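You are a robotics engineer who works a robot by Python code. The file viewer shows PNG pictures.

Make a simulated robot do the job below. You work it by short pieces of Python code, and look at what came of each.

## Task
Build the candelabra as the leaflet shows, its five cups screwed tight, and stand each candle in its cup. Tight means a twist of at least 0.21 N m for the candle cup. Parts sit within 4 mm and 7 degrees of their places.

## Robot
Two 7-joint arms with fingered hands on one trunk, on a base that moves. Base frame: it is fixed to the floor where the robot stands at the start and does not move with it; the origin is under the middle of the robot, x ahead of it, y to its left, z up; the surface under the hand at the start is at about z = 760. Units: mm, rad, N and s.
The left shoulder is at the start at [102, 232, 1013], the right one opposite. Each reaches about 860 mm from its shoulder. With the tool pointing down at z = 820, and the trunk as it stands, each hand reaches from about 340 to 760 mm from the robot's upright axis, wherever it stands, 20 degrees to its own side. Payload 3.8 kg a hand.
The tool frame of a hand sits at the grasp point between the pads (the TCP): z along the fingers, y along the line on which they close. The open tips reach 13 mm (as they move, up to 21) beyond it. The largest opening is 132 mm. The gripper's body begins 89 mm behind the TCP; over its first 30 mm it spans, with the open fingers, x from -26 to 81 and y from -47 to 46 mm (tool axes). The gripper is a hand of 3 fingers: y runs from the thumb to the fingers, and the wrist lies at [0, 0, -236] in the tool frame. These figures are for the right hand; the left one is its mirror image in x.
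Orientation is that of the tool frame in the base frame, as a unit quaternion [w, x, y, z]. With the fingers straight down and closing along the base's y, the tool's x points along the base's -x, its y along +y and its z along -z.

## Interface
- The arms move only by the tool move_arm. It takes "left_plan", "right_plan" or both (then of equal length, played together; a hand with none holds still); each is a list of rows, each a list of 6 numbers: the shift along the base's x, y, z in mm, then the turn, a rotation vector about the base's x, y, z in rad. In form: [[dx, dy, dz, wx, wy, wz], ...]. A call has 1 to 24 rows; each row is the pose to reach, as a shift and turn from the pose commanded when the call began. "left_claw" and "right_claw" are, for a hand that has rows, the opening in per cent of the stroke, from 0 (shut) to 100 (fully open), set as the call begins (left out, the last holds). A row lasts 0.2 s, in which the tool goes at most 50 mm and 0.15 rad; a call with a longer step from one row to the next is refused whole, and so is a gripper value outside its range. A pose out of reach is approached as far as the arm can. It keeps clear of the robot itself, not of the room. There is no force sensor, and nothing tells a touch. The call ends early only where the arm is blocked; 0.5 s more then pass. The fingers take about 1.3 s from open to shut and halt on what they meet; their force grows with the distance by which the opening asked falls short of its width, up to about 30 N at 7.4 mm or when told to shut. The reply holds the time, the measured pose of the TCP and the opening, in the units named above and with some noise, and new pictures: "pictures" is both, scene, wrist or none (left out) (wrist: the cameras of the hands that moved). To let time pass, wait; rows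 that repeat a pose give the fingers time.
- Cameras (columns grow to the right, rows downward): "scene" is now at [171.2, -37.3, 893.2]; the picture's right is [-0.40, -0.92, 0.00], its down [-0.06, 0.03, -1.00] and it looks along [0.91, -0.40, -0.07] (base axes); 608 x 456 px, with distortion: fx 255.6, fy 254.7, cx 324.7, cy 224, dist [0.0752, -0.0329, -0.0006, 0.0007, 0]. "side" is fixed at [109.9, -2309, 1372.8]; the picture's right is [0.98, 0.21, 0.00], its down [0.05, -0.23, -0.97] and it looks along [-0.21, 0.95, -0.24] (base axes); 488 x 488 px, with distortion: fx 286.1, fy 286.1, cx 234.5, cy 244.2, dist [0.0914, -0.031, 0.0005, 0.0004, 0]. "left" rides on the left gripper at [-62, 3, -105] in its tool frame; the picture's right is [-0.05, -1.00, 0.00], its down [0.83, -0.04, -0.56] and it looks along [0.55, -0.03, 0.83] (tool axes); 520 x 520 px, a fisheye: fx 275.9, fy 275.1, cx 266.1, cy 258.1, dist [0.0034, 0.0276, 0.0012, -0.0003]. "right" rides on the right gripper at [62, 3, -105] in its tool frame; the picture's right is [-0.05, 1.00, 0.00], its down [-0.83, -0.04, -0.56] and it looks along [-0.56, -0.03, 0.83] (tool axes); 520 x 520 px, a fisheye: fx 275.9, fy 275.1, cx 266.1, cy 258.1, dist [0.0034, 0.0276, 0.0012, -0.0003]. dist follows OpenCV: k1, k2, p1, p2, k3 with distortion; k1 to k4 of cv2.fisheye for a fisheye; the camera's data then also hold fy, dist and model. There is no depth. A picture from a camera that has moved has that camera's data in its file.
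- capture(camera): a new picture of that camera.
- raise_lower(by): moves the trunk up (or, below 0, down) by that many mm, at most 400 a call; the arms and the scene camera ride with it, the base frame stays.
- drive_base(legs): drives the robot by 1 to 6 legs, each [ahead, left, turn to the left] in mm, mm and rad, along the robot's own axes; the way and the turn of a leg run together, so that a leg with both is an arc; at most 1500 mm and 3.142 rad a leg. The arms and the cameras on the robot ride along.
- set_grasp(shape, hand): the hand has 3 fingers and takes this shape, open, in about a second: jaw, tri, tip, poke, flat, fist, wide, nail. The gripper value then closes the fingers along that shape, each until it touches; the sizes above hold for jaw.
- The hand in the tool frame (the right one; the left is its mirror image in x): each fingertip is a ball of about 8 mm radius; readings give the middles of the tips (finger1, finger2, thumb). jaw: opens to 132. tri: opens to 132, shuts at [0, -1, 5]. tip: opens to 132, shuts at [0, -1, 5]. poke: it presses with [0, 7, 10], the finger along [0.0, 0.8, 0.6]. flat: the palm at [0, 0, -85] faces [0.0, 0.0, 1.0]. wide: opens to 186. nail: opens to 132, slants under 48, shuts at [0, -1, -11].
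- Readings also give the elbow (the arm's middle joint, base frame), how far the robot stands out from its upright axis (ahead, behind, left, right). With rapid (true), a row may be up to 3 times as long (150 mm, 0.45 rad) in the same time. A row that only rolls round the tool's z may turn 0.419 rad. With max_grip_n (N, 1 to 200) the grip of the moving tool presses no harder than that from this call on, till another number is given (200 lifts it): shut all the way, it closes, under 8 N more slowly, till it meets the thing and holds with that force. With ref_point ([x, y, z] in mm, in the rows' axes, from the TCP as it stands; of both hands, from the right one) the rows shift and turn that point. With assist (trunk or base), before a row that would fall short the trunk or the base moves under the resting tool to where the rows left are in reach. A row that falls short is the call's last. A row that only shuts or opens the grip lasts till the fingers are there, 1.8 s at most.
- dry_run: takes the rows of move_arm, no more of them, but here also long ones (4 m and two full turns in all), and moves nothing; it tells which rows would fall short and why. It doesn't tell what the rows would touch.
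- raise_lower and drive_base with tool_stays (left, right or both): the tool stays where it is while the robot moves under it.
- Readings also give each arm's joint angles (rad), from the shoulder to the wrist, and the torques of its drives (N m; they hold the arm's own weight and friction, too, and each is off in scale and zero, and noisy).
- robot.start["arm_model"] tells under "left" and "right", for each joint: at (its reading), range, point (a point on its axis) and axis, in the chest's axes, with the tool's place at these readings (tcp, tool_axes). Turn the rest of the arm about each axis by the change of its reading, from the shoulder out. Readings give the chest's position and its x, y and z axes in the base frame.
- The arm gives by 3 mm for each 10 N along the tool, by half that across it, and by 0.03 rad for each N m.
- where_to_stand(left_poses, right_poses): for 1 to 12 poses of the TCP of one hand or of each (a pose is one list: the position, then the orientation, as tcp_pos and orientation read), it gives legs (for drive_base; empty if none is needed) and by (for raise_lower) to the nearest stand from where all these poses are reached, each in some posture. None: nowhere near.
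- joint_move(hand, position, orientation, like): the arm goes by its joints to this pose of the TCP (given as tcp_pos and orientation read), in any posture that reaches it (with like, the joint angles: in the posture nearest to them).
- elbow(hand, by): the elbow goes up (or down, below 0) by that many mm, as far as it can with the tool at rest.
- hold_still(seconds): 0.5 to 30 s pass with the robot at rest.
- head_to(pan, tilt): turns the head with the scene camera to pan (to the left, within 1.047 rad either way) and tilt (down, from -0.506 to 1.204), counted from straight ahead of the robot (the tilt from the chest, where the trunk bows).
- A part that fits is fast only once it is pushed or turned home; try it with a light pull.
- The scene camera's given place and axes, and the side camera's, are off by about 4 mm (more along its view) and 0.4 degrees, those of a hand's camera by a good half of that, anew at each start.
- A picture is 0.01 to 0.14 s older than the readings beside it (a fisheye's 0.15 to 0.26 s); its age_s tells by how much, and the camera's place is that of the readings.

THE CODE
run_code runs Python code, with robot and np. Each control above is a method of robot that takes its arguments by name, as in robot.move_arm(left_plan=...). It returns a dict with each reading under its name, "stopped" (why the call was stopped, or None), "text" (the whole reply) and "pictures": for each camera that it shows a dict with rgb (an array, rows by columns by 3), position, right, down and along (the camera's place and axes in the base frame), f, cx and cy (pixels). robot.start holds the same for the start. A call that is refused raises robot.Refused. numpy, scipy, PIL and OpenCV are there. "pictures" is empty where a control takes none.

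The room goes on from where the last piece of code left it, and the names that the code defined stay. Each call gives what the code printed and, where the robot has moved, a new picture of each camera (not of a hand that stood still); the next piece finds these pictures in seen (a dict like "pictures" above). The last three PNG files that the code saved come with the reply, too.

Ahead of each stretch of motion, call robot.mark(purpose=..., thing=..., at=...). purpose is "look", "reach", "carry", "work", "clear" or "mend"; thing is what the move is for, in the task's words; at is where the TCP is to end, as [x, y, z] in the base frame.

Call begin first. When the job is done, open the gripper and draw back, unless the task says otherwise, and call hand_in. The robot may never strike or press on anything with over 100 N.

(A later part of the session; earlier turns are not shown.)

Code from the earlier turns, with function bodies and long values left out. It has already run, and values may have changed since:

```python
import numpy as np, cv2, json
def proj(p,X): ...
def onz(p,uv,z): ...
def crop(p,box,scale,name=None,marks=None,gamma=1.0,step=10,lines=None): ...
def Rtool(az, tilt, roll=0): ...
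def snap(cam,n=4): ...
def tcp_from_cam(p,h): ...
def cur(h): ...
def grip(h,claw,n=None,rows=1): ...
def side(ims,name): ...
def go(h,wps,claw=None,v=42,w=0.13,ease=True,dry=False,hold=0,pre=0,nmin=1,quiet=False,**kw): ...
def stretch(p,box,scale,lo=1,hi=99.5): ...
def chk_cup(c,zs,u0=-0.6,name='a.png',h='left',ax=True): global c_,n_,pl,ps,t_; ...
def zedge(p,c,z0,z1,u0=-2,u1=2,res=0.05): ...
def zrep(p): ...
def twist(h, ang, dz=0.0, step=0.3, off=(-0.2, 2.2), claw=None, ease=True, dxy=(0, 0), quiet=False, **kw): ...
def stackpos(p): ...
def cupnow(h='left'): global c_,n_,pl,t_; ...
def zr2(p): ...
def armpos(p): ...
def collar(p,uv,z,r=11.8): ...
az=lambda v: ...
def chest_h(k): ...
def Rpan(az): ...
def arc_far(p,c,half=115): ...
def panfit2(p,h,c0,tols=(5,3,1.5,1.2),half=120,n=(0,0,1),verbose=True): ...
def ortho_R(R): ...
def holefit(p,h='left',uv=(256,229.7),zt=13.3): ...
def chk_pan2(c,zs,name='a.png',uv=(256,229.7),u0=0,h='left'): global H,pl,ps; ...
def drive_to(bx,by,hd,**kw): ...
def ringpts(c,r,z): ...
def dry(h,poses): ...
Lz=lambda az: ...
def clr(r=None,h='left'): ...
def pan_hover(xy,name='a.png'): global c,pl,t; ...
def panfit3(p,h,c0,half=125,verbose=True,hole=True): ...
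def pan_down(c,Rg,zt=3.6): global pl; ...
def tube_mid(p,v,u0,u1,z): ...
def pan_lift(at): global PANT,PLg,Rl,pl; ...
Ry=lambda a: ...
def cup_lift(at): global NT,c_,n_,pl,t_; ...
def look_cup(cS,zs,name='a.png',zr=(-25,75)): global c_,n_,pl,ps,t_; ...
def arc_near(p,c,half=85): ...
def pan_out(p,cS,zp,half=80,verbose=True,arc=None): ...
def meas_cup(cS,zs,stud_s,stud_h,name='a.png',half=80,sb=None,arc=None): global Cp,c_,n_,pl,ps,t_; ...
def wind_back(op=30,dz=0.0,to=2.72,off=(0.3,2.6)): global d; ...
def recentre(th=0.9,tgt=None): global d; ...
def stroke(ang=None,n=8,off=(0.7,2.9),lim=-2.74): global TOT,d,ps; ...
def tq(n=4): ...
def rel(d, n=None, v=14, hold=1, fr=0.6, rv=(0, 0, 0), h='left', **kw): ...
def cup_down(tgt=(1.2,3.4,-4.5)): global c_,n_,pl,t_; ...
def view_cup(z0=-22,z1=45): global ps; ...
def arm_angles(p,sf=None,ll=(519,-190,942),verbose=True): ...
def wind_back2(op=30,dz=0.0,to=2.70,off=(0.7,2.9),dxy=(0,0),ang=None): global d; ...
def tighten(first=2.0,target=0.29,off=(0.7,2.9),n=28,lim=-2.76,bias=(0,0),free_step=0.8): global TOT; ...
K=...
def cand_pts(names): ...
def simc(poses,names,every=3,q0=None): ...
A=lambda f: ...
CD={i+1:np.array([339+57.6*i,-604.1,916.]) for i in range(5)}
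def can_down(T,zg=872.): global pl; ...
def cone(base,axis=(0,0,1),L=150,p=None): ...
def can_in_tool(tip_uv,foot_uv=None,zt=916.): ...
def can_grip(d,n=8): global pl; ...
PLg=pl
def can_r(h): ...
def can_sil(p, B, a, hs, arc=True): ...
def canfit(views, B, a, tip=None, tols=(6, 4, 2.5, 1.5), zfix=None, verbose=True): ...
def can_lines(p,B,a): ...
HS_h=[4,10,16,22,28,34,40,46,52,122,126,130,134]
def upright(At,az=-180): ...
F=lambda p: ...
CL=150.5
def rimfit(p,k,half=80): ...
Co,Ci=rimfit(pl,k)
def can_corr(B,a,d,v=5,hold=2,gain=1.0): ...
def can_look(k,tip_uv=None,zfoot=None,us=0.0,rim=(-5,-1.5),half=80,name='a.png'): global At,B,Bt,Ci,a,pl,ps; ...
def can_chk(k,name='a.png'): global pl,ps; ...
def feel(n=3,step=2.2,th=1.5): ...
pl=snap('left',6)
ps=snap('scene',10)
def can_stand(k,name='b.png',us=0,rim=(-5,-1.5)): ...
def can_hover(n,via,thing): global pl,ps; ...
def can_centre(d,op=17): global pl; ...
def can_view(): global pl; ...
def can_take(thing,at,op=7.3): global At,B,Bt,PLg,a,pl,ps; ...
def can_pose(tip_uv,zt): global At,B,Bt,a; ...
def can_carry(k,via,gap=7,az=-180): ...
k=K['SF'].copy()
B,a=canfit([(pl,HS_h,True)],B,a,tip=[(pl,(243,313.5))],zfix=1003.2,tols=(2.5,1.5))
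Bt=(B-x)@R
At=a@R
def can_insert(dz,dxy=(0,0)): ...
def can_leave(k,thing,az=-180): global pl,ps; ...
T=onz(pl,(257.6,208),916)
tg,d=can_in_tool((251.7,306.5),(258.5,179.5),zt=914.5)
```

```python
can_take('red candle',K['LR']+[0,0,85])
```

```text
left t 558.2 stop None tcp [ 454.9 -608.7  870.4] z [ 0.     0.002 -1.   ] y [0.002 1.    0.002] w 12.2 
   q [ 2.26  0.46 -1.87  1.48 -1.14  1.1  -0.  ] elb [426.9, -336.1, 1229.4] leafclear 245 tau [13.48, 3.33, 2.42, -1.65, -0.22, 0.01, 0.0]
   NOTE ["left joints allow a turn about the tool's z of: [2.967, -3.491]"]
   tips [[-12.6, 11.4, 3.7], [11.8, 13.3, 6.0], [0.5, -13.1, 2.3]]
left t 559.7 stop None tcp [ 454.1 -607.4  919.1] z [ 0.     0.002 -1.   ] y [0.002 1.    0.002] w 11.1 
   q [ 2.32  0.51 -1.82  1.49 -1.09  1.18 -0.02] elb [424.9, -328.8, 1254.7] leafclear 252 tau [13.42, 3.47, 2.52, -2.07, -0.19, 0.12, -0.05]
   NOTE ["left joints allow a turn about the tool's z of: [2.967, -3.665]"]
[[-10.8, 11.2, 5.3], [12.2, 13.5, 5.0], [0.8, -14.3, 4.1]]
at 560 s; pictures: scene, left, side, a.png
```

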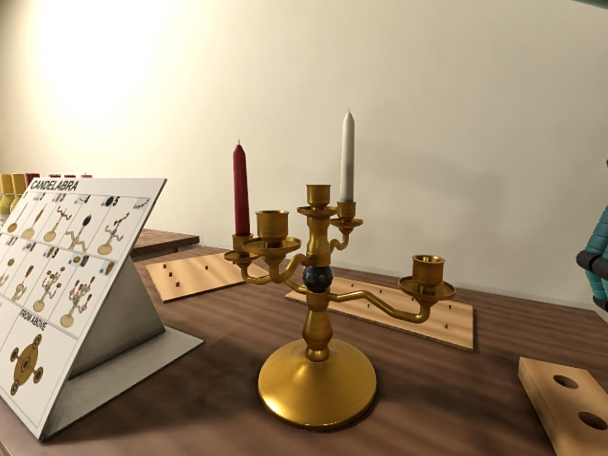

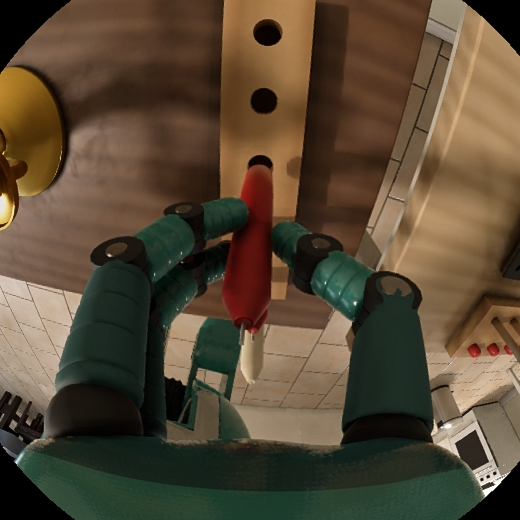

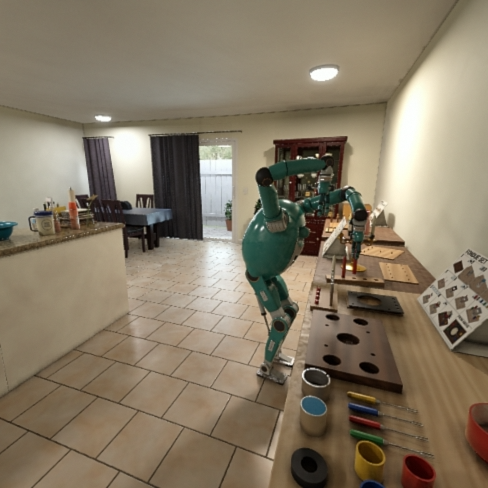

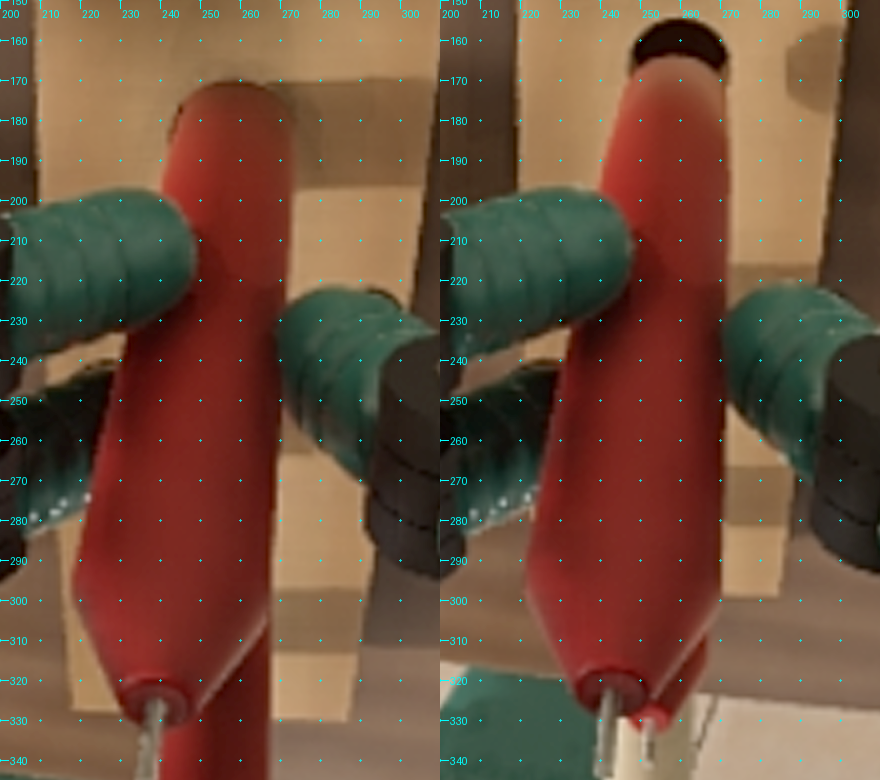

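```python
can_pose((242.7,323),104.8)
k=K['LR'].copy()
r=can_carry(k,[(457,-590,878),(470,-530,960),(482,-475,980)])
can_look(k,us=0.0,rim=(-12,-8))
```

```text
candle foot [ 460.64 -605.65  814.27] axis [-0.06   0.017  0.998] med res 0.57
tool foot [ -5.5    1.93 104.81] axis [ 0.058  0.019 -0.998] at pads [0.34 3.82 5.  ]
left t 562.2 stop None tcp [ 485.5 -450.8 1054.3] z [-0.06   0.016 -0.998] y [-0.002  1.     0.016] w 11.1 
   q [ 2.45  1.02 -1.74  1.7  -0.97  1.48 -0.24] elb [409.7, -170.3, 1309.7] leafclear 236 tau [10.93, 0.25, 2.75, -2.1, -0.2, 0.02, -0.02]
   NOTE ["left joints allow a turn about the tool's z of: [2.967, -3.665]"]
candle foot [ 489.12 -445.39  947.71] axis [-0.013 -0.     1.   ] med res 0.56
tcp [ 487.7 -449.4 1052.5] tool foot [ -7.64   2.36 104.6 ] axis [ 0.072  0.015 -0.997]
circle [ 485.49 -444.27  942.     12.47] med res 0.11
scene lat [-0.05 -1.    0.  ] z957:0.99(r10.6) z993:0.88(r10.4) z1078:0.77(r8.5) z932:0.13(r14.5)
hand: d [-3.63  1.11] lat -0.95 axis lat 0.001 | scene: lat -0.88 axis lat -0.002
at 562 s; pictures: scene, left, side, a.png
```

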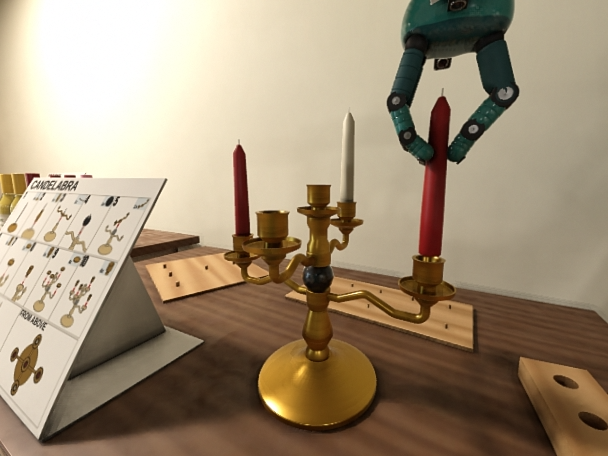

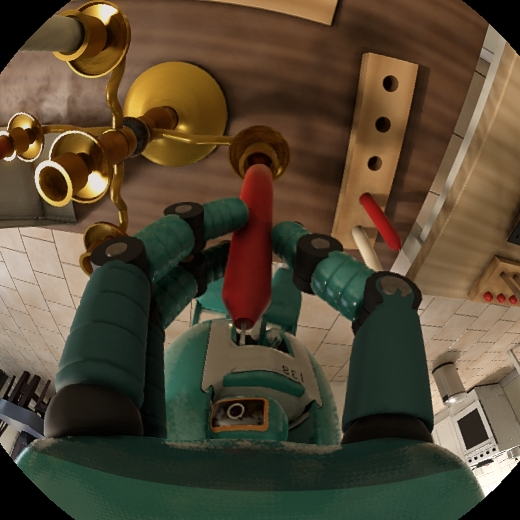

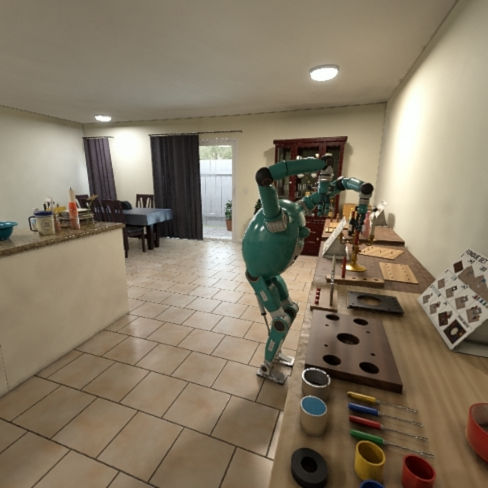

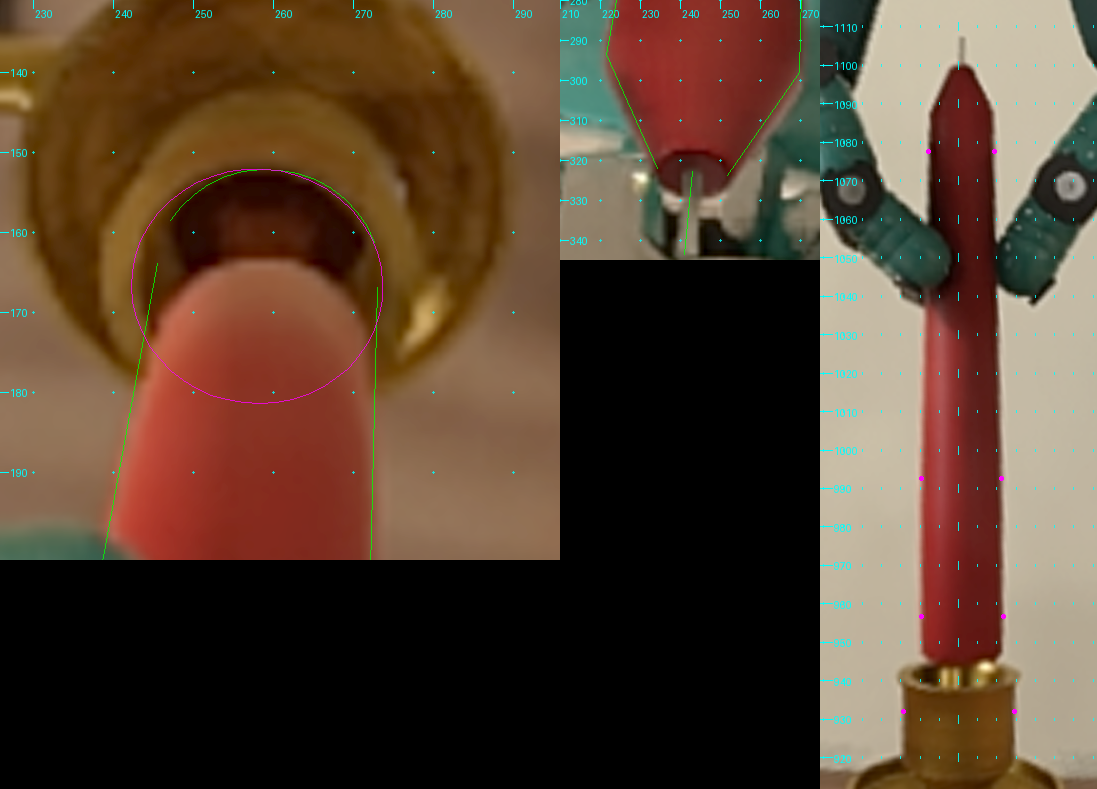

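```python
def can_refit(foot_uv,tip_uv,zfoot):
    # foot_uv: the topmost point of the foot's outline in the picture
    global B,a,Bt,At
    x,R=tcp_from_cam(pl,'left'); E=onz(pl,foot_uv,zfoot+1); w=pl['position']-E; w[2]=0; w/=np.linalg.norm(w); B0=E-w*10.7-[0,0,1]; T0=onz(pl,tip_uv,zfoot+CL)
    B,a=canfit([(pl,HS_h,True)],B0,T0-B0,tip=[(pl,tip_uv)],zfix=zfoot,tols=(2,1.5))
    Bt=(B-x)@R; At=a@R; print('tool foot',Bt.round(2),'axis',At.round(3),'at pads',(Bt+At*(5-Bt[2])/At[2]).round(2))
    crop(pl,(200,145,310,345),4,'a.png',gamma=0.7,lines=can_lines(pl,B,a))
can_refit((258.5,163.3),(242.8,323.3),948.8); print(Ci-B)
```

```text
candle foot [ 480.18 -445.23  948.94] axis [ 0.054 -0.002  0.999] med res 0.19
tool foot [  1.35   2.54 103.9 ] axis [ 0.005  0.014 -1.   ] at pads [1.87 3.95 5.  ]
[ 5.307  0.952 -6.94 ]
at 562 s; pictures: a.png
```

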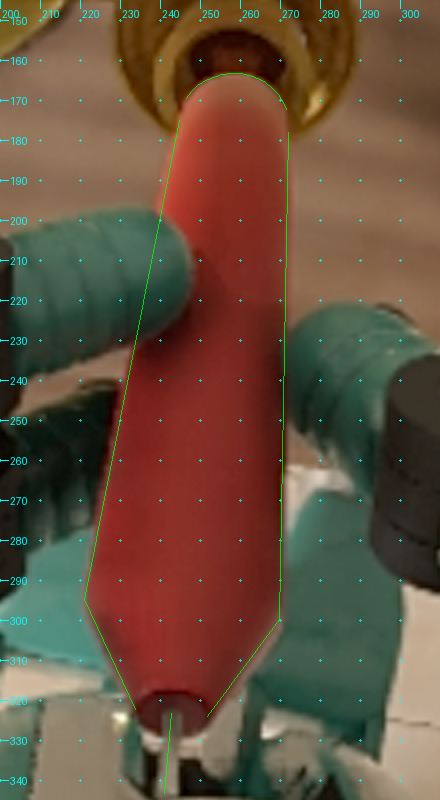

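```python
r=can_corr(B,a,np.r_[(Ci-B)[:2]*0.92,-3.5],v=3)
can_look(k,us=0.0,rim=(-12,-8),tip_uv=(242.8,323.3))
```

```text
left t 563.1 stop None tcp [ 486.6 -448.4 1051.9] z [-0.004  0.012 -1.   ] y [-0.002  1.     0.012] w 11.0 
   q [ 2.47  1.03 -1.76  1.76 -1.01  1.43 -0.2 ] elb [401.9, -167.1, 1317.6] leafclear 241 tau [11.21, 0.72, 2.84, -2.19, -0.19, 0.02, -0.01]
   NOTE ["left joints allow a turn about the tool's z of: [2.967, -3.665]"]
candle foot [ 483.72 -445.07  944.99] axis [0.002 0.003 1.   ] med res 0.2
tcp [ 485.8 -448.8 1048.7] tool foot [  1.71   2.58 103.75] axis [ 0.002  0.014 -1.   ]
circle [ 484.53 -445.06  942.     12.47] med res 0.21
scene lat [-0.05 -1.    0.  ] z954:-0.16(r10.4) z990:-0.07(r10.3) z1075:-0.40(r8.6) z932:-0.09(r14.5)
hand: d [0.81 0.01] lat -0.04 axis lat -0.003 | scene: lat 0.05 axis lat -0.002
at 563 s; pictures: scene, left, side, a.png
```

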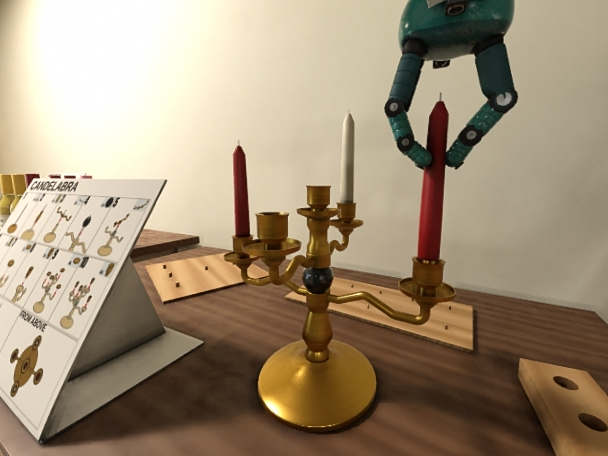

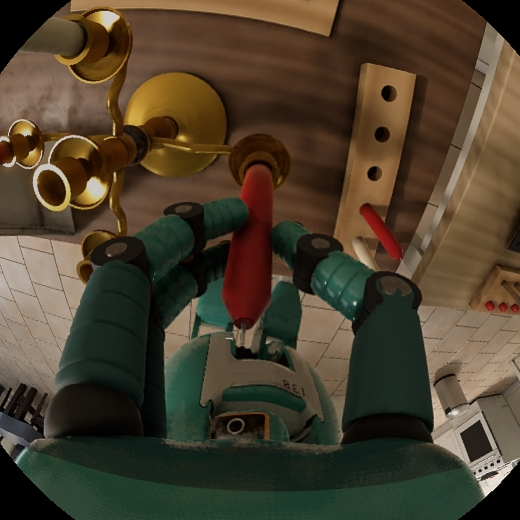

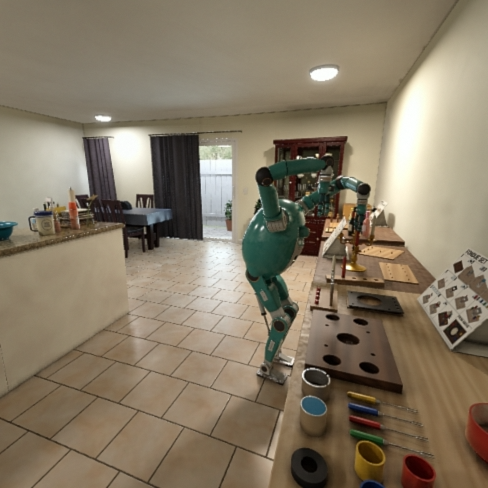

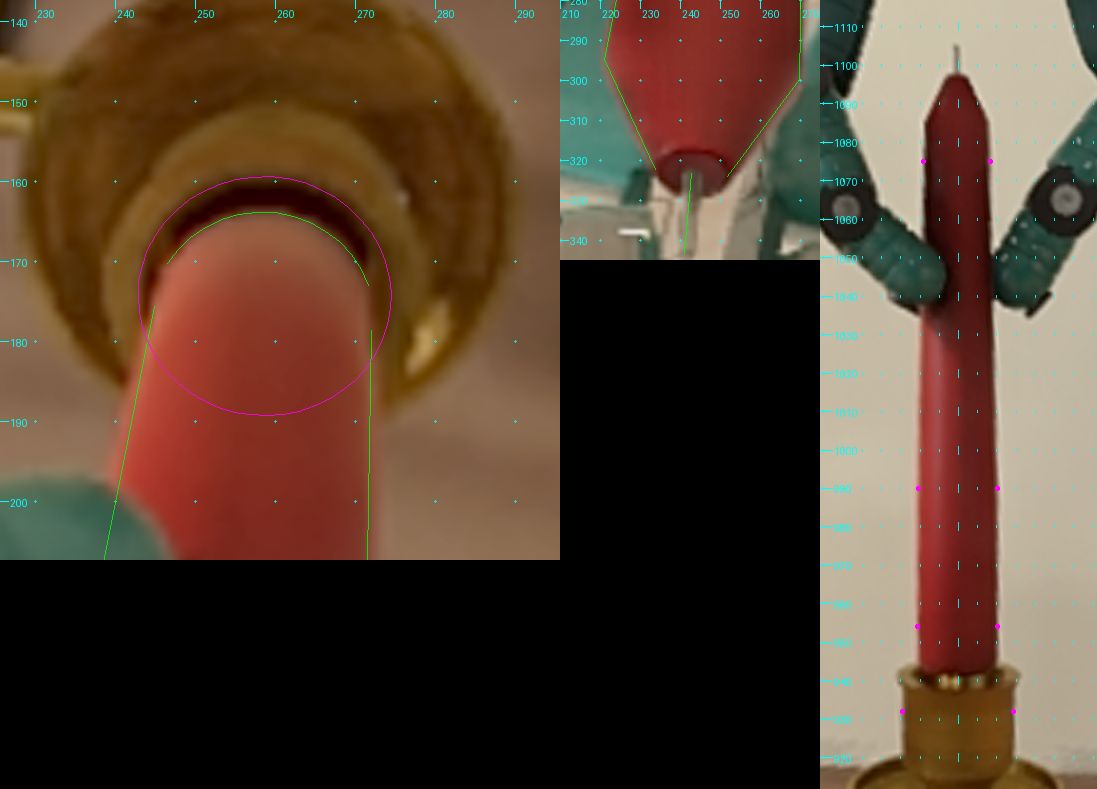

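```python
can_insert(25.0,dxy=(0.4,0)); can_chk(k)
```

```text
left t 564.8 stop None tcp [ 488.7 -450.  1025.9] z [-0.004  0.01  -1.   ] y [-0.002  1.     0.01 ] w 11.1 
   q [ 2.43  1.02 -1.78  1.79 -1.05  1.38 -0.18] elb [410.3, -167.2, 1306.1] leafclear 233 tau [9.69, -0.16, 2.16, -1.53, -0.29, 0.0, 0.0]
   NOTE ["left joints allow a turn about the tool's z of: [2.967, -3.665]"]
dtau [-1.52 -0.88 -0.68  0.66 -0.1  -0.02  0.01]
tcp [ 487.4 -448.2 1024.8] foot by hand [ 485.3 -444.4  921.1] tip by scene 1072.8 depth 19.7
at 565 s; pictures: scene, left, side, a.png
```

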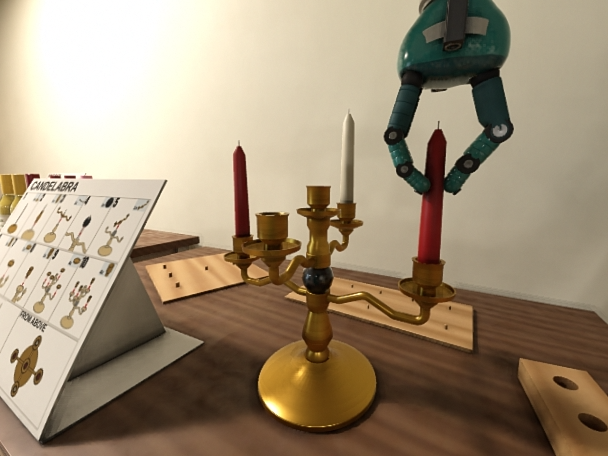

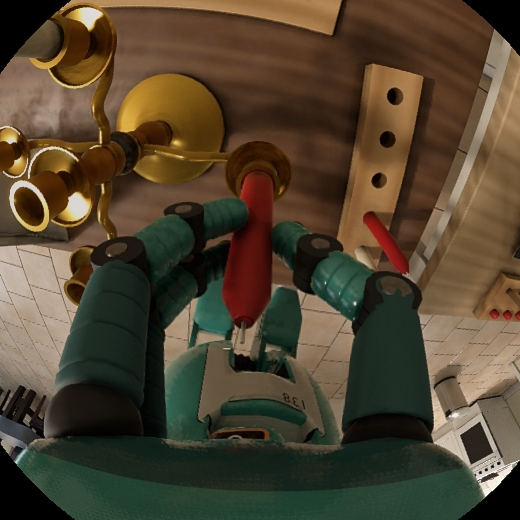

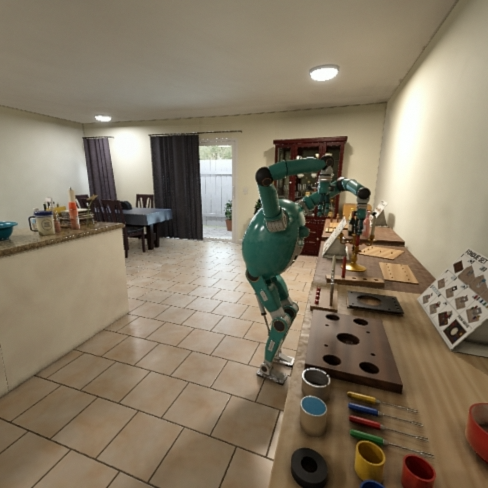

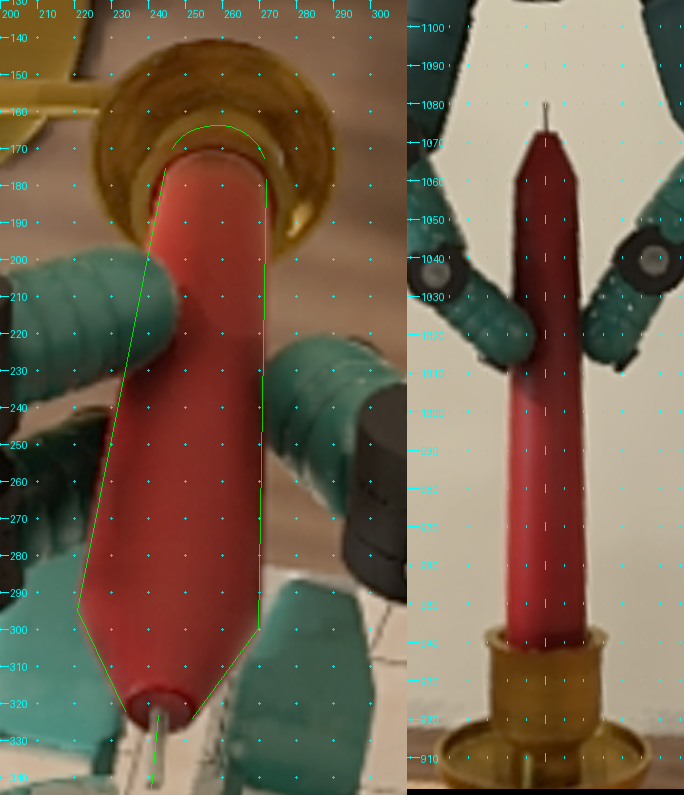

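```python
can_leave(k,'red candle')
can_hover(1,[(455,-490,1116),(375,-570,1050)],'ivory candle')
```

```text
left t 566.1 stop None tcp [ 488.7 -449.9 1024.8] z [-0.004  0.012 -1.   ] y [-0.002  1.     0.012] w 42.0 
   q [ 2.42  1.02 -1.78  1.79 -1.05  1.38 -0.18] elb [410.3, -167.2, 1306.1] leafclear 232 tau [11.4, 0.71, 2.63, -1.96, -0.22, 0.07, -0.02]
   NOTE ["left joints allow a turn about the tool's z of: [2.967, -3.665]"]
   tips [[-11.6, 29.0, 5.0], [11.7, 28.9, 5.1], [-0.4, -29.8, 3.7]]
left t 567.6 stop None tcp [ 487.6 -450.8 1111.3] z [ 0.     0.002 -1.   ] y [0.    1.    0.002] w 42.6 
   q [ 2.54  1.03 -1.72  1.65 -0.95  1.56 -0.25] elb [391.9, -168.5, 1334.8] leafclear 255 tau [10.24, 0.3, 2.32, -2.09, -0.27, -0.07, -0.05]
   NOTE ["left joints allow a turn about the tool's z of: [2.967, -3.491]"]
scene lat [-0.04 -1.    0.  ] z952:0.30(r10.4) z997:0.40(r9.7) z1051:0.39(r8.5) z939:0.20(r15.1)
lean 0.001 tip 1073.3 depth 19.2
left t 569.8 stop None tcp [ 336.4 -608.5  961.9] z [-0.002  0.002 -1.   ] y [-0.002  1.     0.002] w 42.6 
   q [ 2.51  0.5  -1.76  1.78 -1.02  1.13  0.28] elb [391.0, -339.6, 1311.9] leafclear 285 tau [10.52, 3.76, 2.09, -1.78, -0.25, 0.0, 0.02]
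   NOTE ["left joints allow a turn about the tool's z of: [3.316, -3.316]"]
clear of candelabra 235 leaflet 285
at 570 s; pictures: scene, left, side, b.png, a.png
```

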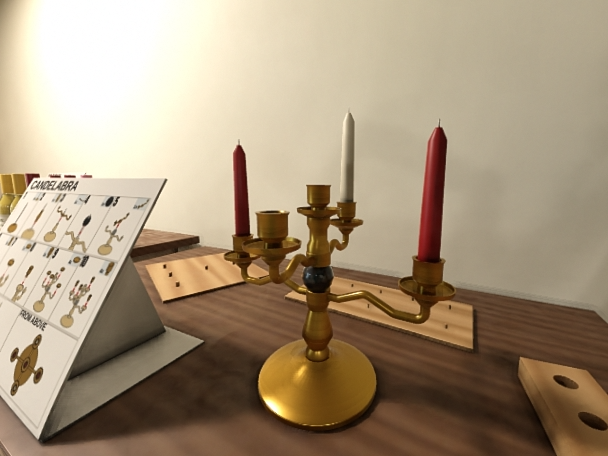

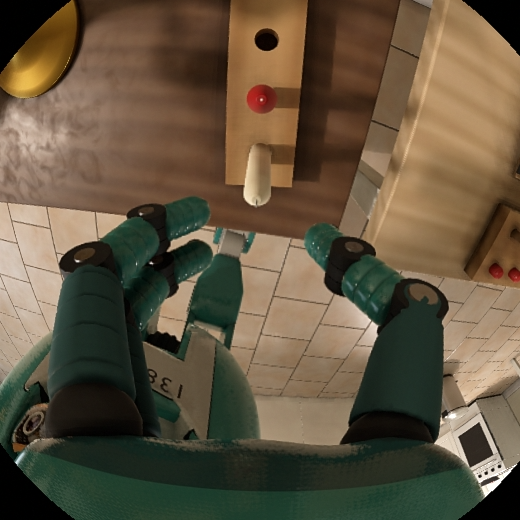

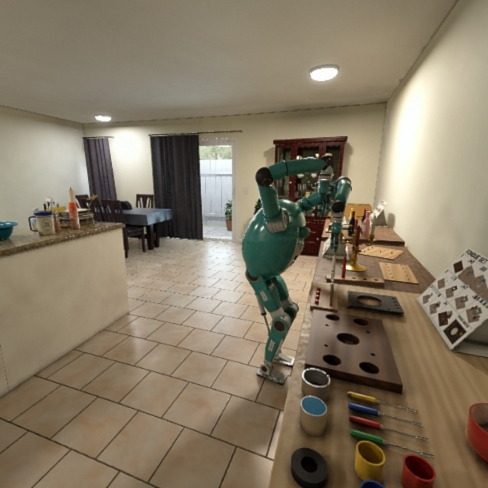

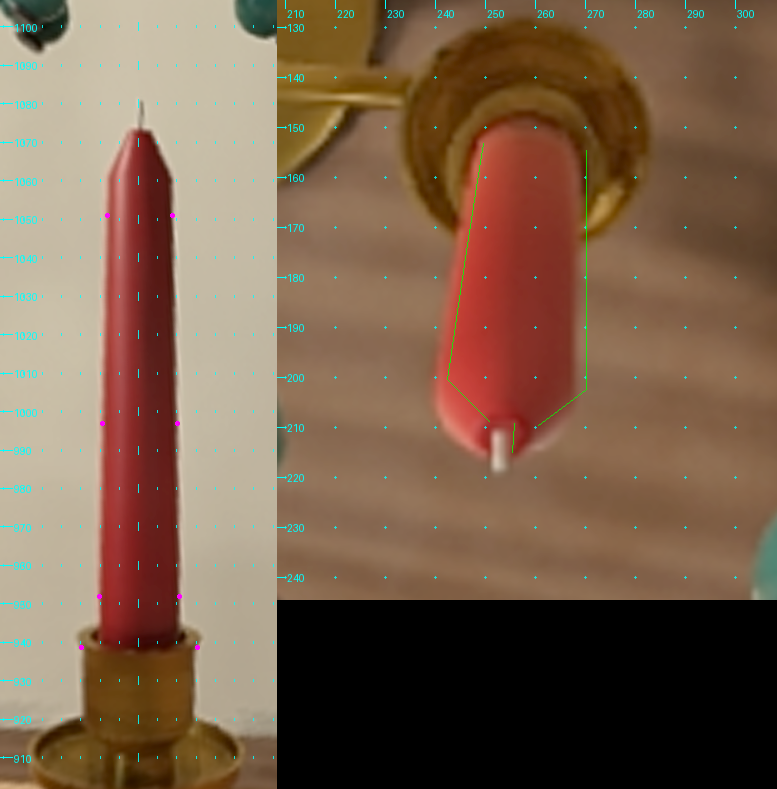

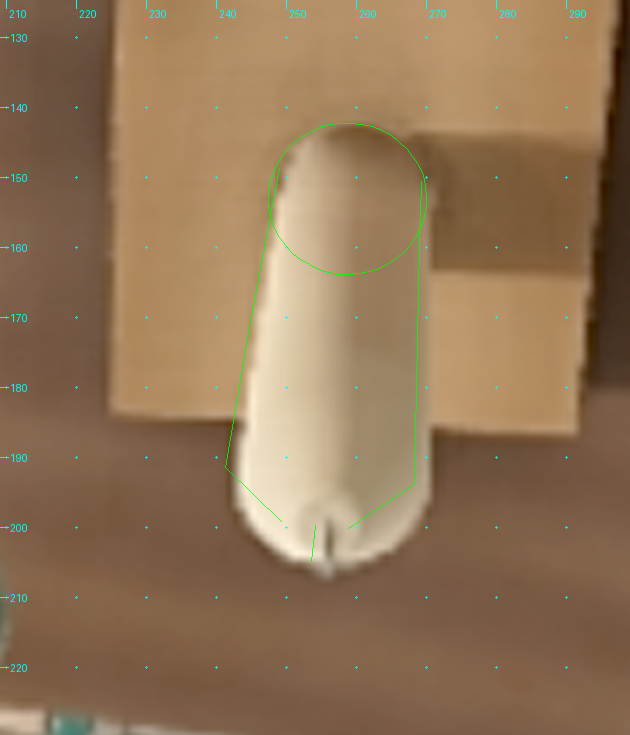

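```python
T=onz(pl,(255.8,199.7),916); print(T); CD[2][:2]=onz(pl,(261.5,99),916)[:2]; print(CD[2]); can_down(T+[1,0,0]); can_view()
```

```text
[ 339.028 -605.143  916.   ]
[ 396.502 -605.606  916.   ]
left t 571.3 stop None tcp [ 342.4 -609.2  874.4] z [-0.002  0.004 -1.   ] y [0.    1.    0.004] w 42.6 
   q [ 2.4   0.39 -1.89  1.78 -1.15  0.96  0.34] elb [399.4, -366.2, 1271.1] leafclear 277 tau [11.5, 4.45, 1.98, -1.1, -0.25, -0.03, 0.03]
   NOTE ["left joints allow a turn about the tool's z of: [3.316, -3.665]"]
tcp [ 342.5 -609.6  872.9]
[ 342.5 -609.6  872.9]
at 571 s; pictures: scene, left, side, a.png
```

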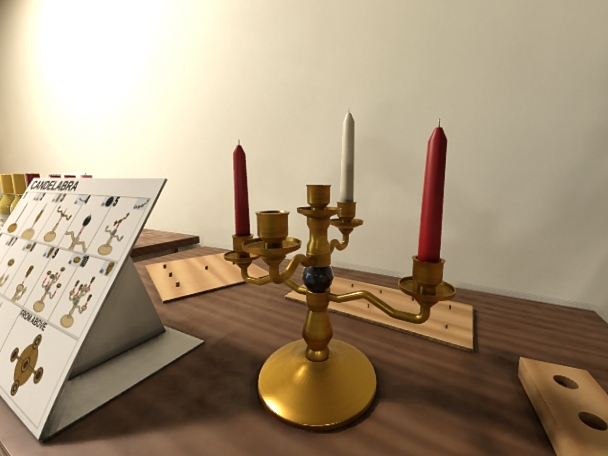

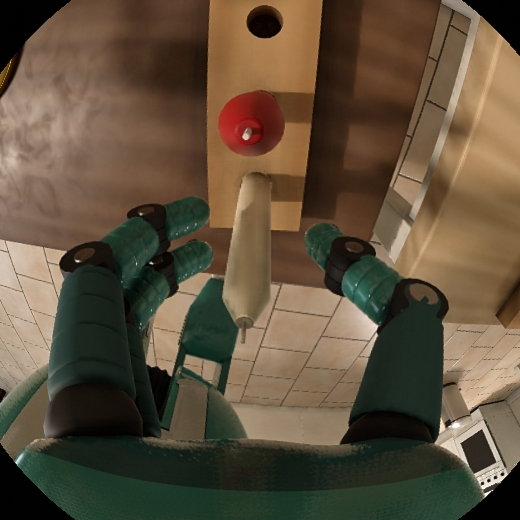

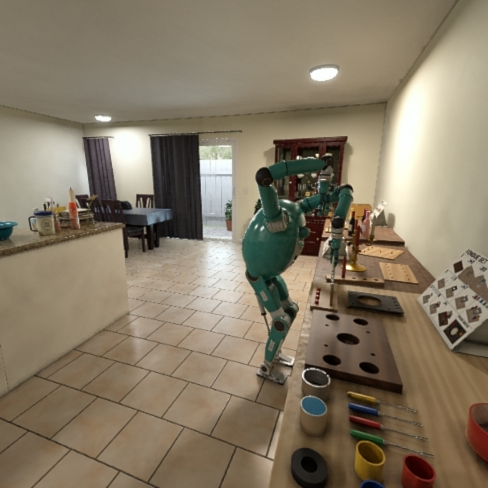

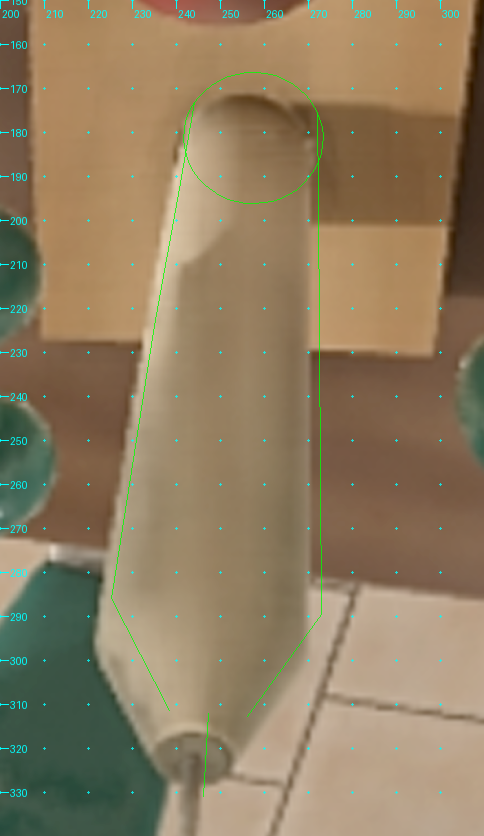

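```python
tg,d=can_in_tool((243.8,322.3),(255.5,186)); print(d)
can_centre(d*0.72)
```

```text
tip [  5.5   4.6 -43.1] foot [ 4.2  4.3 87.9] at pads [5.  4.5 5. ]
[-4.328  1.193 -0.001]
left t 572.4 stop None tcp [ 338.9 -607.7  874.2] z [ 0.     0.002 -1.   ] y [0.    1.    0.002] w 23.6 
   q [ 2.41  0.4  -1.88  1.8  -1.15  0.96  0.35] elb [400.0, -364.5, 1269.4] leafclear 277 tau [11.07, 4.36, 2.01, -1.47, -0.19, 0.07, -0.05]
   NOTE ["left joints allow a turn about the tool's z of: [3.316, -3.665]"]
at 572 s; pictures: scene, left, side, a.png
```

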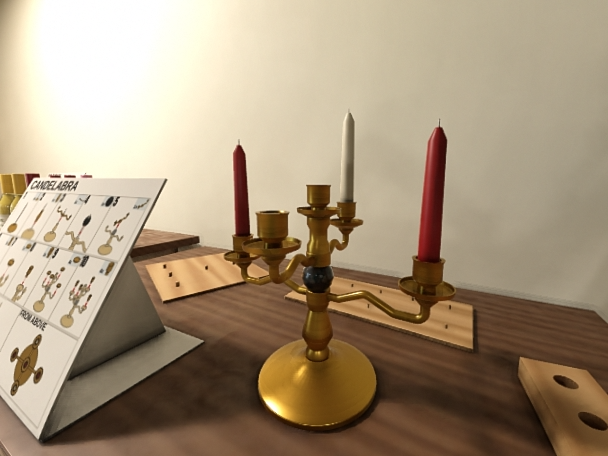

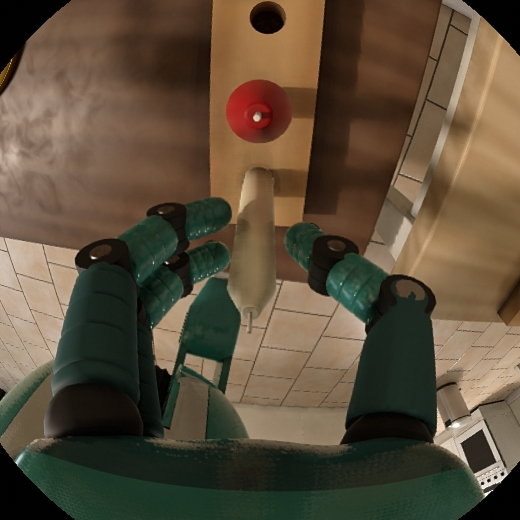

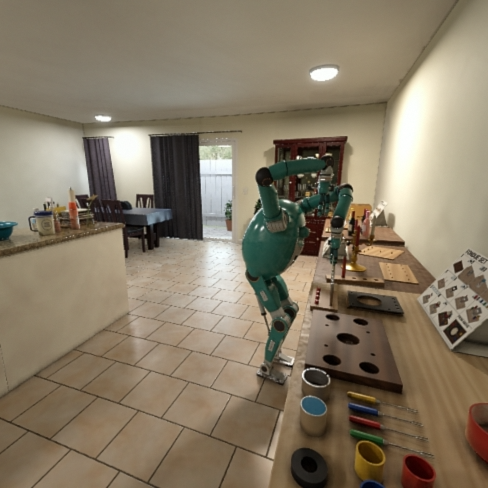

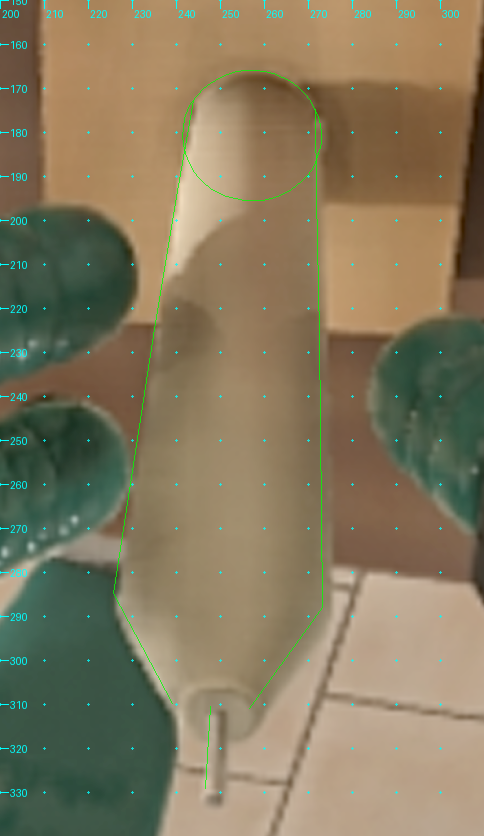

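```python
can_take('ivory candle',K['SN']+[0,0,88]); print(tcp_from_cam(PLg,'left')[0])
```

```text
left t 573.5 stop None tcp [ 339.  -607.6  874. ] z [-0.002  0.002 -1.   ] y [-0.002  1.     0.002] w 11.8 
   q [ 2.41  0.4  -1.88  1.8  -1.15  0.96  0.35] elb [400.0, -364.5, 1269.4] leafclear 277 tau [11.14, 3.7, 2.2, -1.46, -0.21, 0.02, -0.01]
   NOTE ["left joints allow a turn about the tool's z of: [3.316, -3.665]"]
   tips [[-11.9, 12.4, 4.6], [11.7, 13.4, 3.7], [-0.8, -12.4, 3.3]]
left t 575.0 stop None tcp [ 338.9 -607.2  920.4] z [-0.002  0.002 -1.   ] y [0.    1.    0.002] w 12.2 
   q [ 2.46  0.46 -1.82  1.8  -1.08  1.04  0.31] elb [395.3, -348.4, 1298.4] leafclear 281 tau [10.93, 4.05, 2.23, -1.98, -0.19, 0.1, -0.04]
   NOTE ["left joints allow a turn about the tool's z of: [3.316, -3.316]"]
[[-11.9, 13.2, 4.1], [12.1, 13.9, 5.1], [-0.2, -13.1, 3.9]]
[ 339.802 -607.8    873.648]
at 575 s; pictures: scene, left, side, a.png
```

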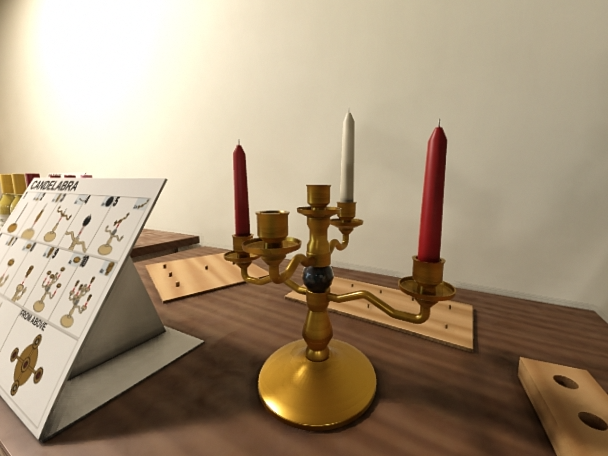

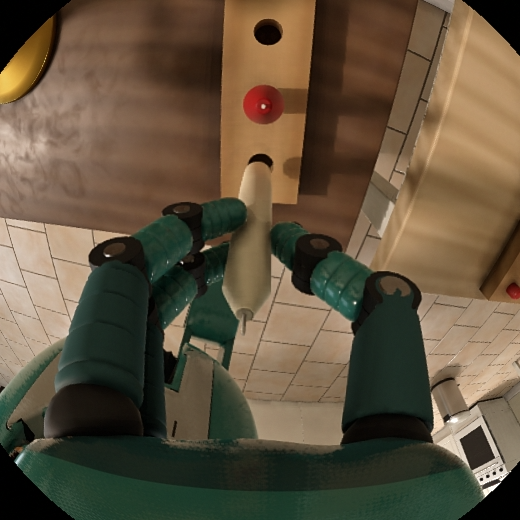

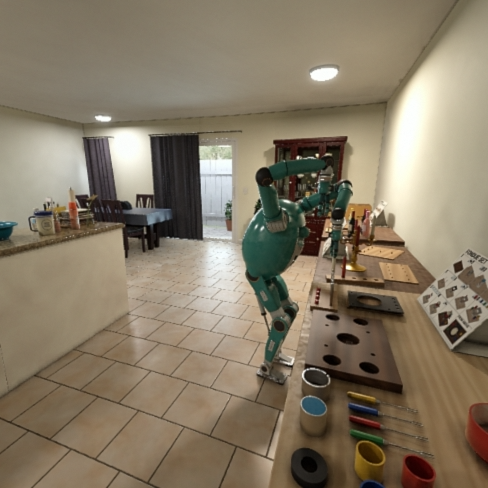

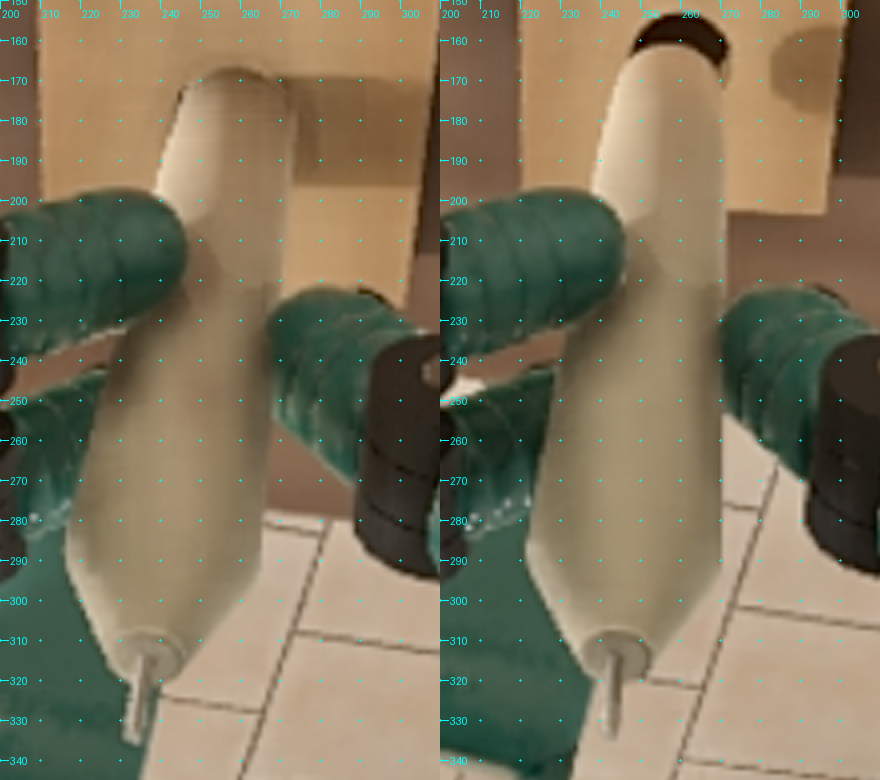

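```python
can_refit((257,161),(244,313.3),tcp_from_cam(pl,'left')[0][2]-108.0)
k=K['SN'].copy()
if abs(At[0])<0.03 and abs(At[1])<0.04:
    r=can_carry(k,[(343,-588,885),(366,-485,1000),(398,-372,1034)])
    can_look(k,us=0.0,tip_uv=(244,313.3))
```

```text
candle foot [ 337.64 -601.32  812.78] axis [-0.005  0.002  1.   ] med res 0.19
tool foot [  0.57   3.91 107.84] axis [ 0.007  0.004 -1.   ] at pads [1.31 4.34 5.  ]
left t 578.5 stop None tcp [ 414.  -311.5 1106.6] z [-0.01   0.004 -1.   ] y [0.    1.    0.004] w 11.8 
   q [ 2.59  1.51 -1.65  2.12 -0.93  1.66 -0.19] elb [335.2, -24.6, 1302.5] leafclear 229 tau [5.59, -4.01, 2.06, -2.22, -0.23, -0.01, -0.01]
   NOTE ["left joints allow a turn about the tool's z of: [2.967, -3.316]"]
candle foot [ 412.21 -306.68  997.84] axis [0.002 0.007 1.   ] med res 0.24
tcp [ 413.7 -310.6 1105.6] tool foot [  0.55   3.28 107.74] axis [ 0.007  0.013 -1.   ]
circle [ 413.21 -304.77  992.5    12.47] med res 0.19
scene lat [ 0.52 -0.85  0.  ] z1007:1.35(r10.2) z1043:1.39(r10.0) z1128:1.16(r8.3) z989:-0.29(r14.6)
hand: d [1.   1.91] lat -1.11 axis lat -0.005 | scene: lat -1.65 axis lat -0.002
at 579 s; pictures: scene, left, side, a.png
```

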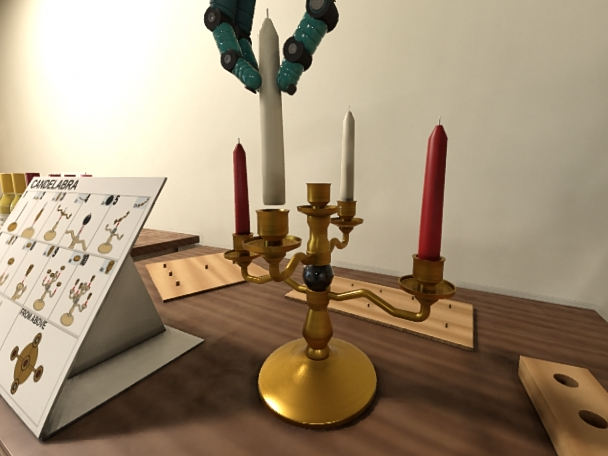

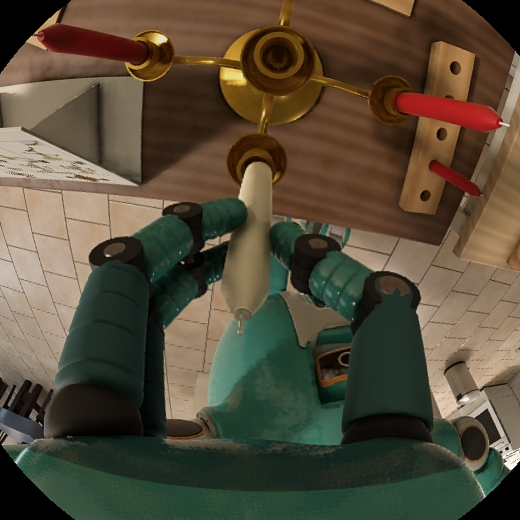

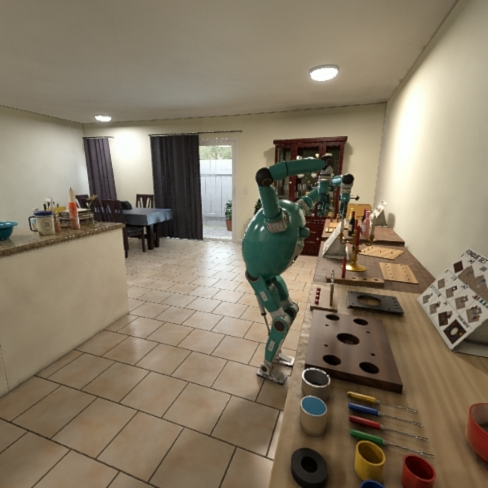

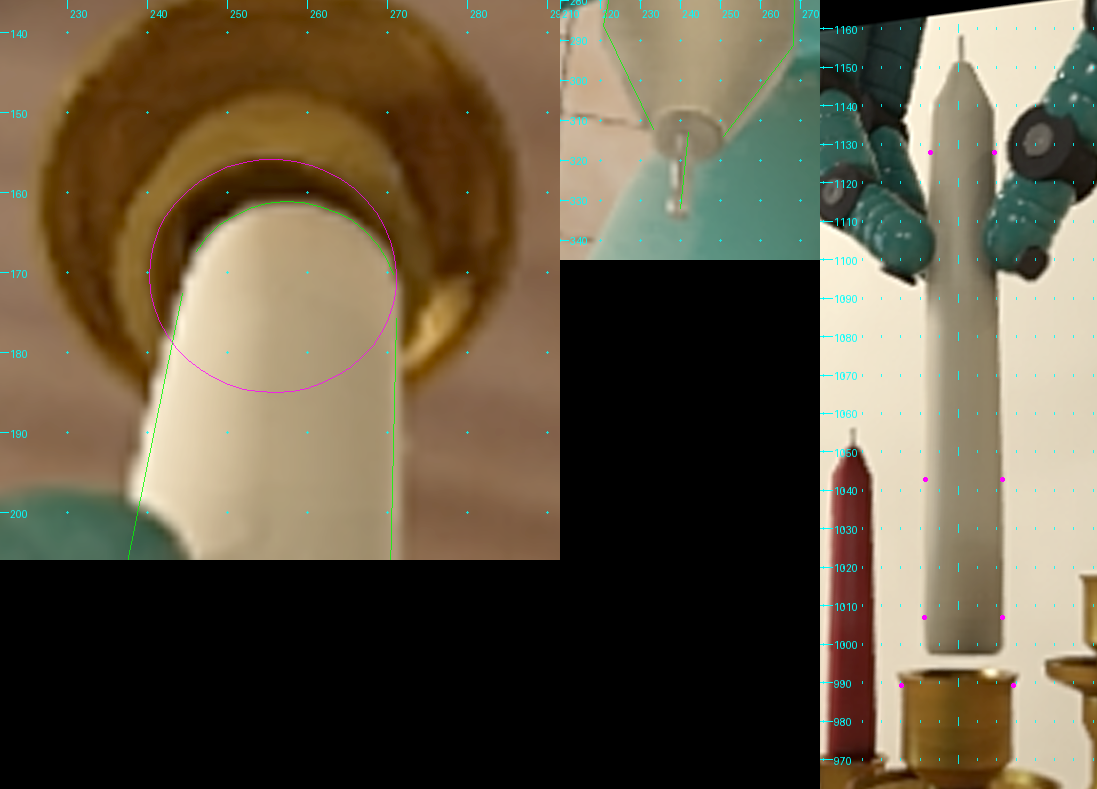

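```python
r=rel([0.5,1.8,-3.2],n=2,hold=1,fr=0.8)
can_look(k,us=0.0,tip_uv=(242,313.3))
```

```text
left t 579.6 stop None tcp [ 416.3 -310.  1103.8] z [-0.012  0.004 -1.   ] y [0.    1.    0.004] w 11.8 
   q [ 2.58  1.52 -1.65  2.13 -0.94  1.66 -0.2 ] elb [333.9, -26.2, 1300.1] leafclear 226 tau [6.35, -3.42, 2.31, -1.96, -0.15, -0.03, 0.05]
   NOTE ["left joints allow a turn about the tool's z of: [2.967, -3.316]"]
candle foot [ 413.22 -304.67  994.9 ] axis [0.005 0.008 1.   ] med res 0.23
tcp [ 415.  -308.5 1102.5] tool foot [  0.59   3.26 107.62] axis [ 0.006  0.014 -1.   ]
circle [ 412.84 -304.5   992.5    12.47] med res 0.11
scene lat [ 0.52 -0.85  0.  ] z1004:0.91(r10.0) z1040:0.73(r10.0) z1125:0.49(r8.5) z989:-0.39(r14.6)
hand: d [-0.38  0.17] lat -0.35 axis lat -0.004 | scene: lat -1.33 axis lat -0.003
at 580 s; pictures: scene, side, a.png
```

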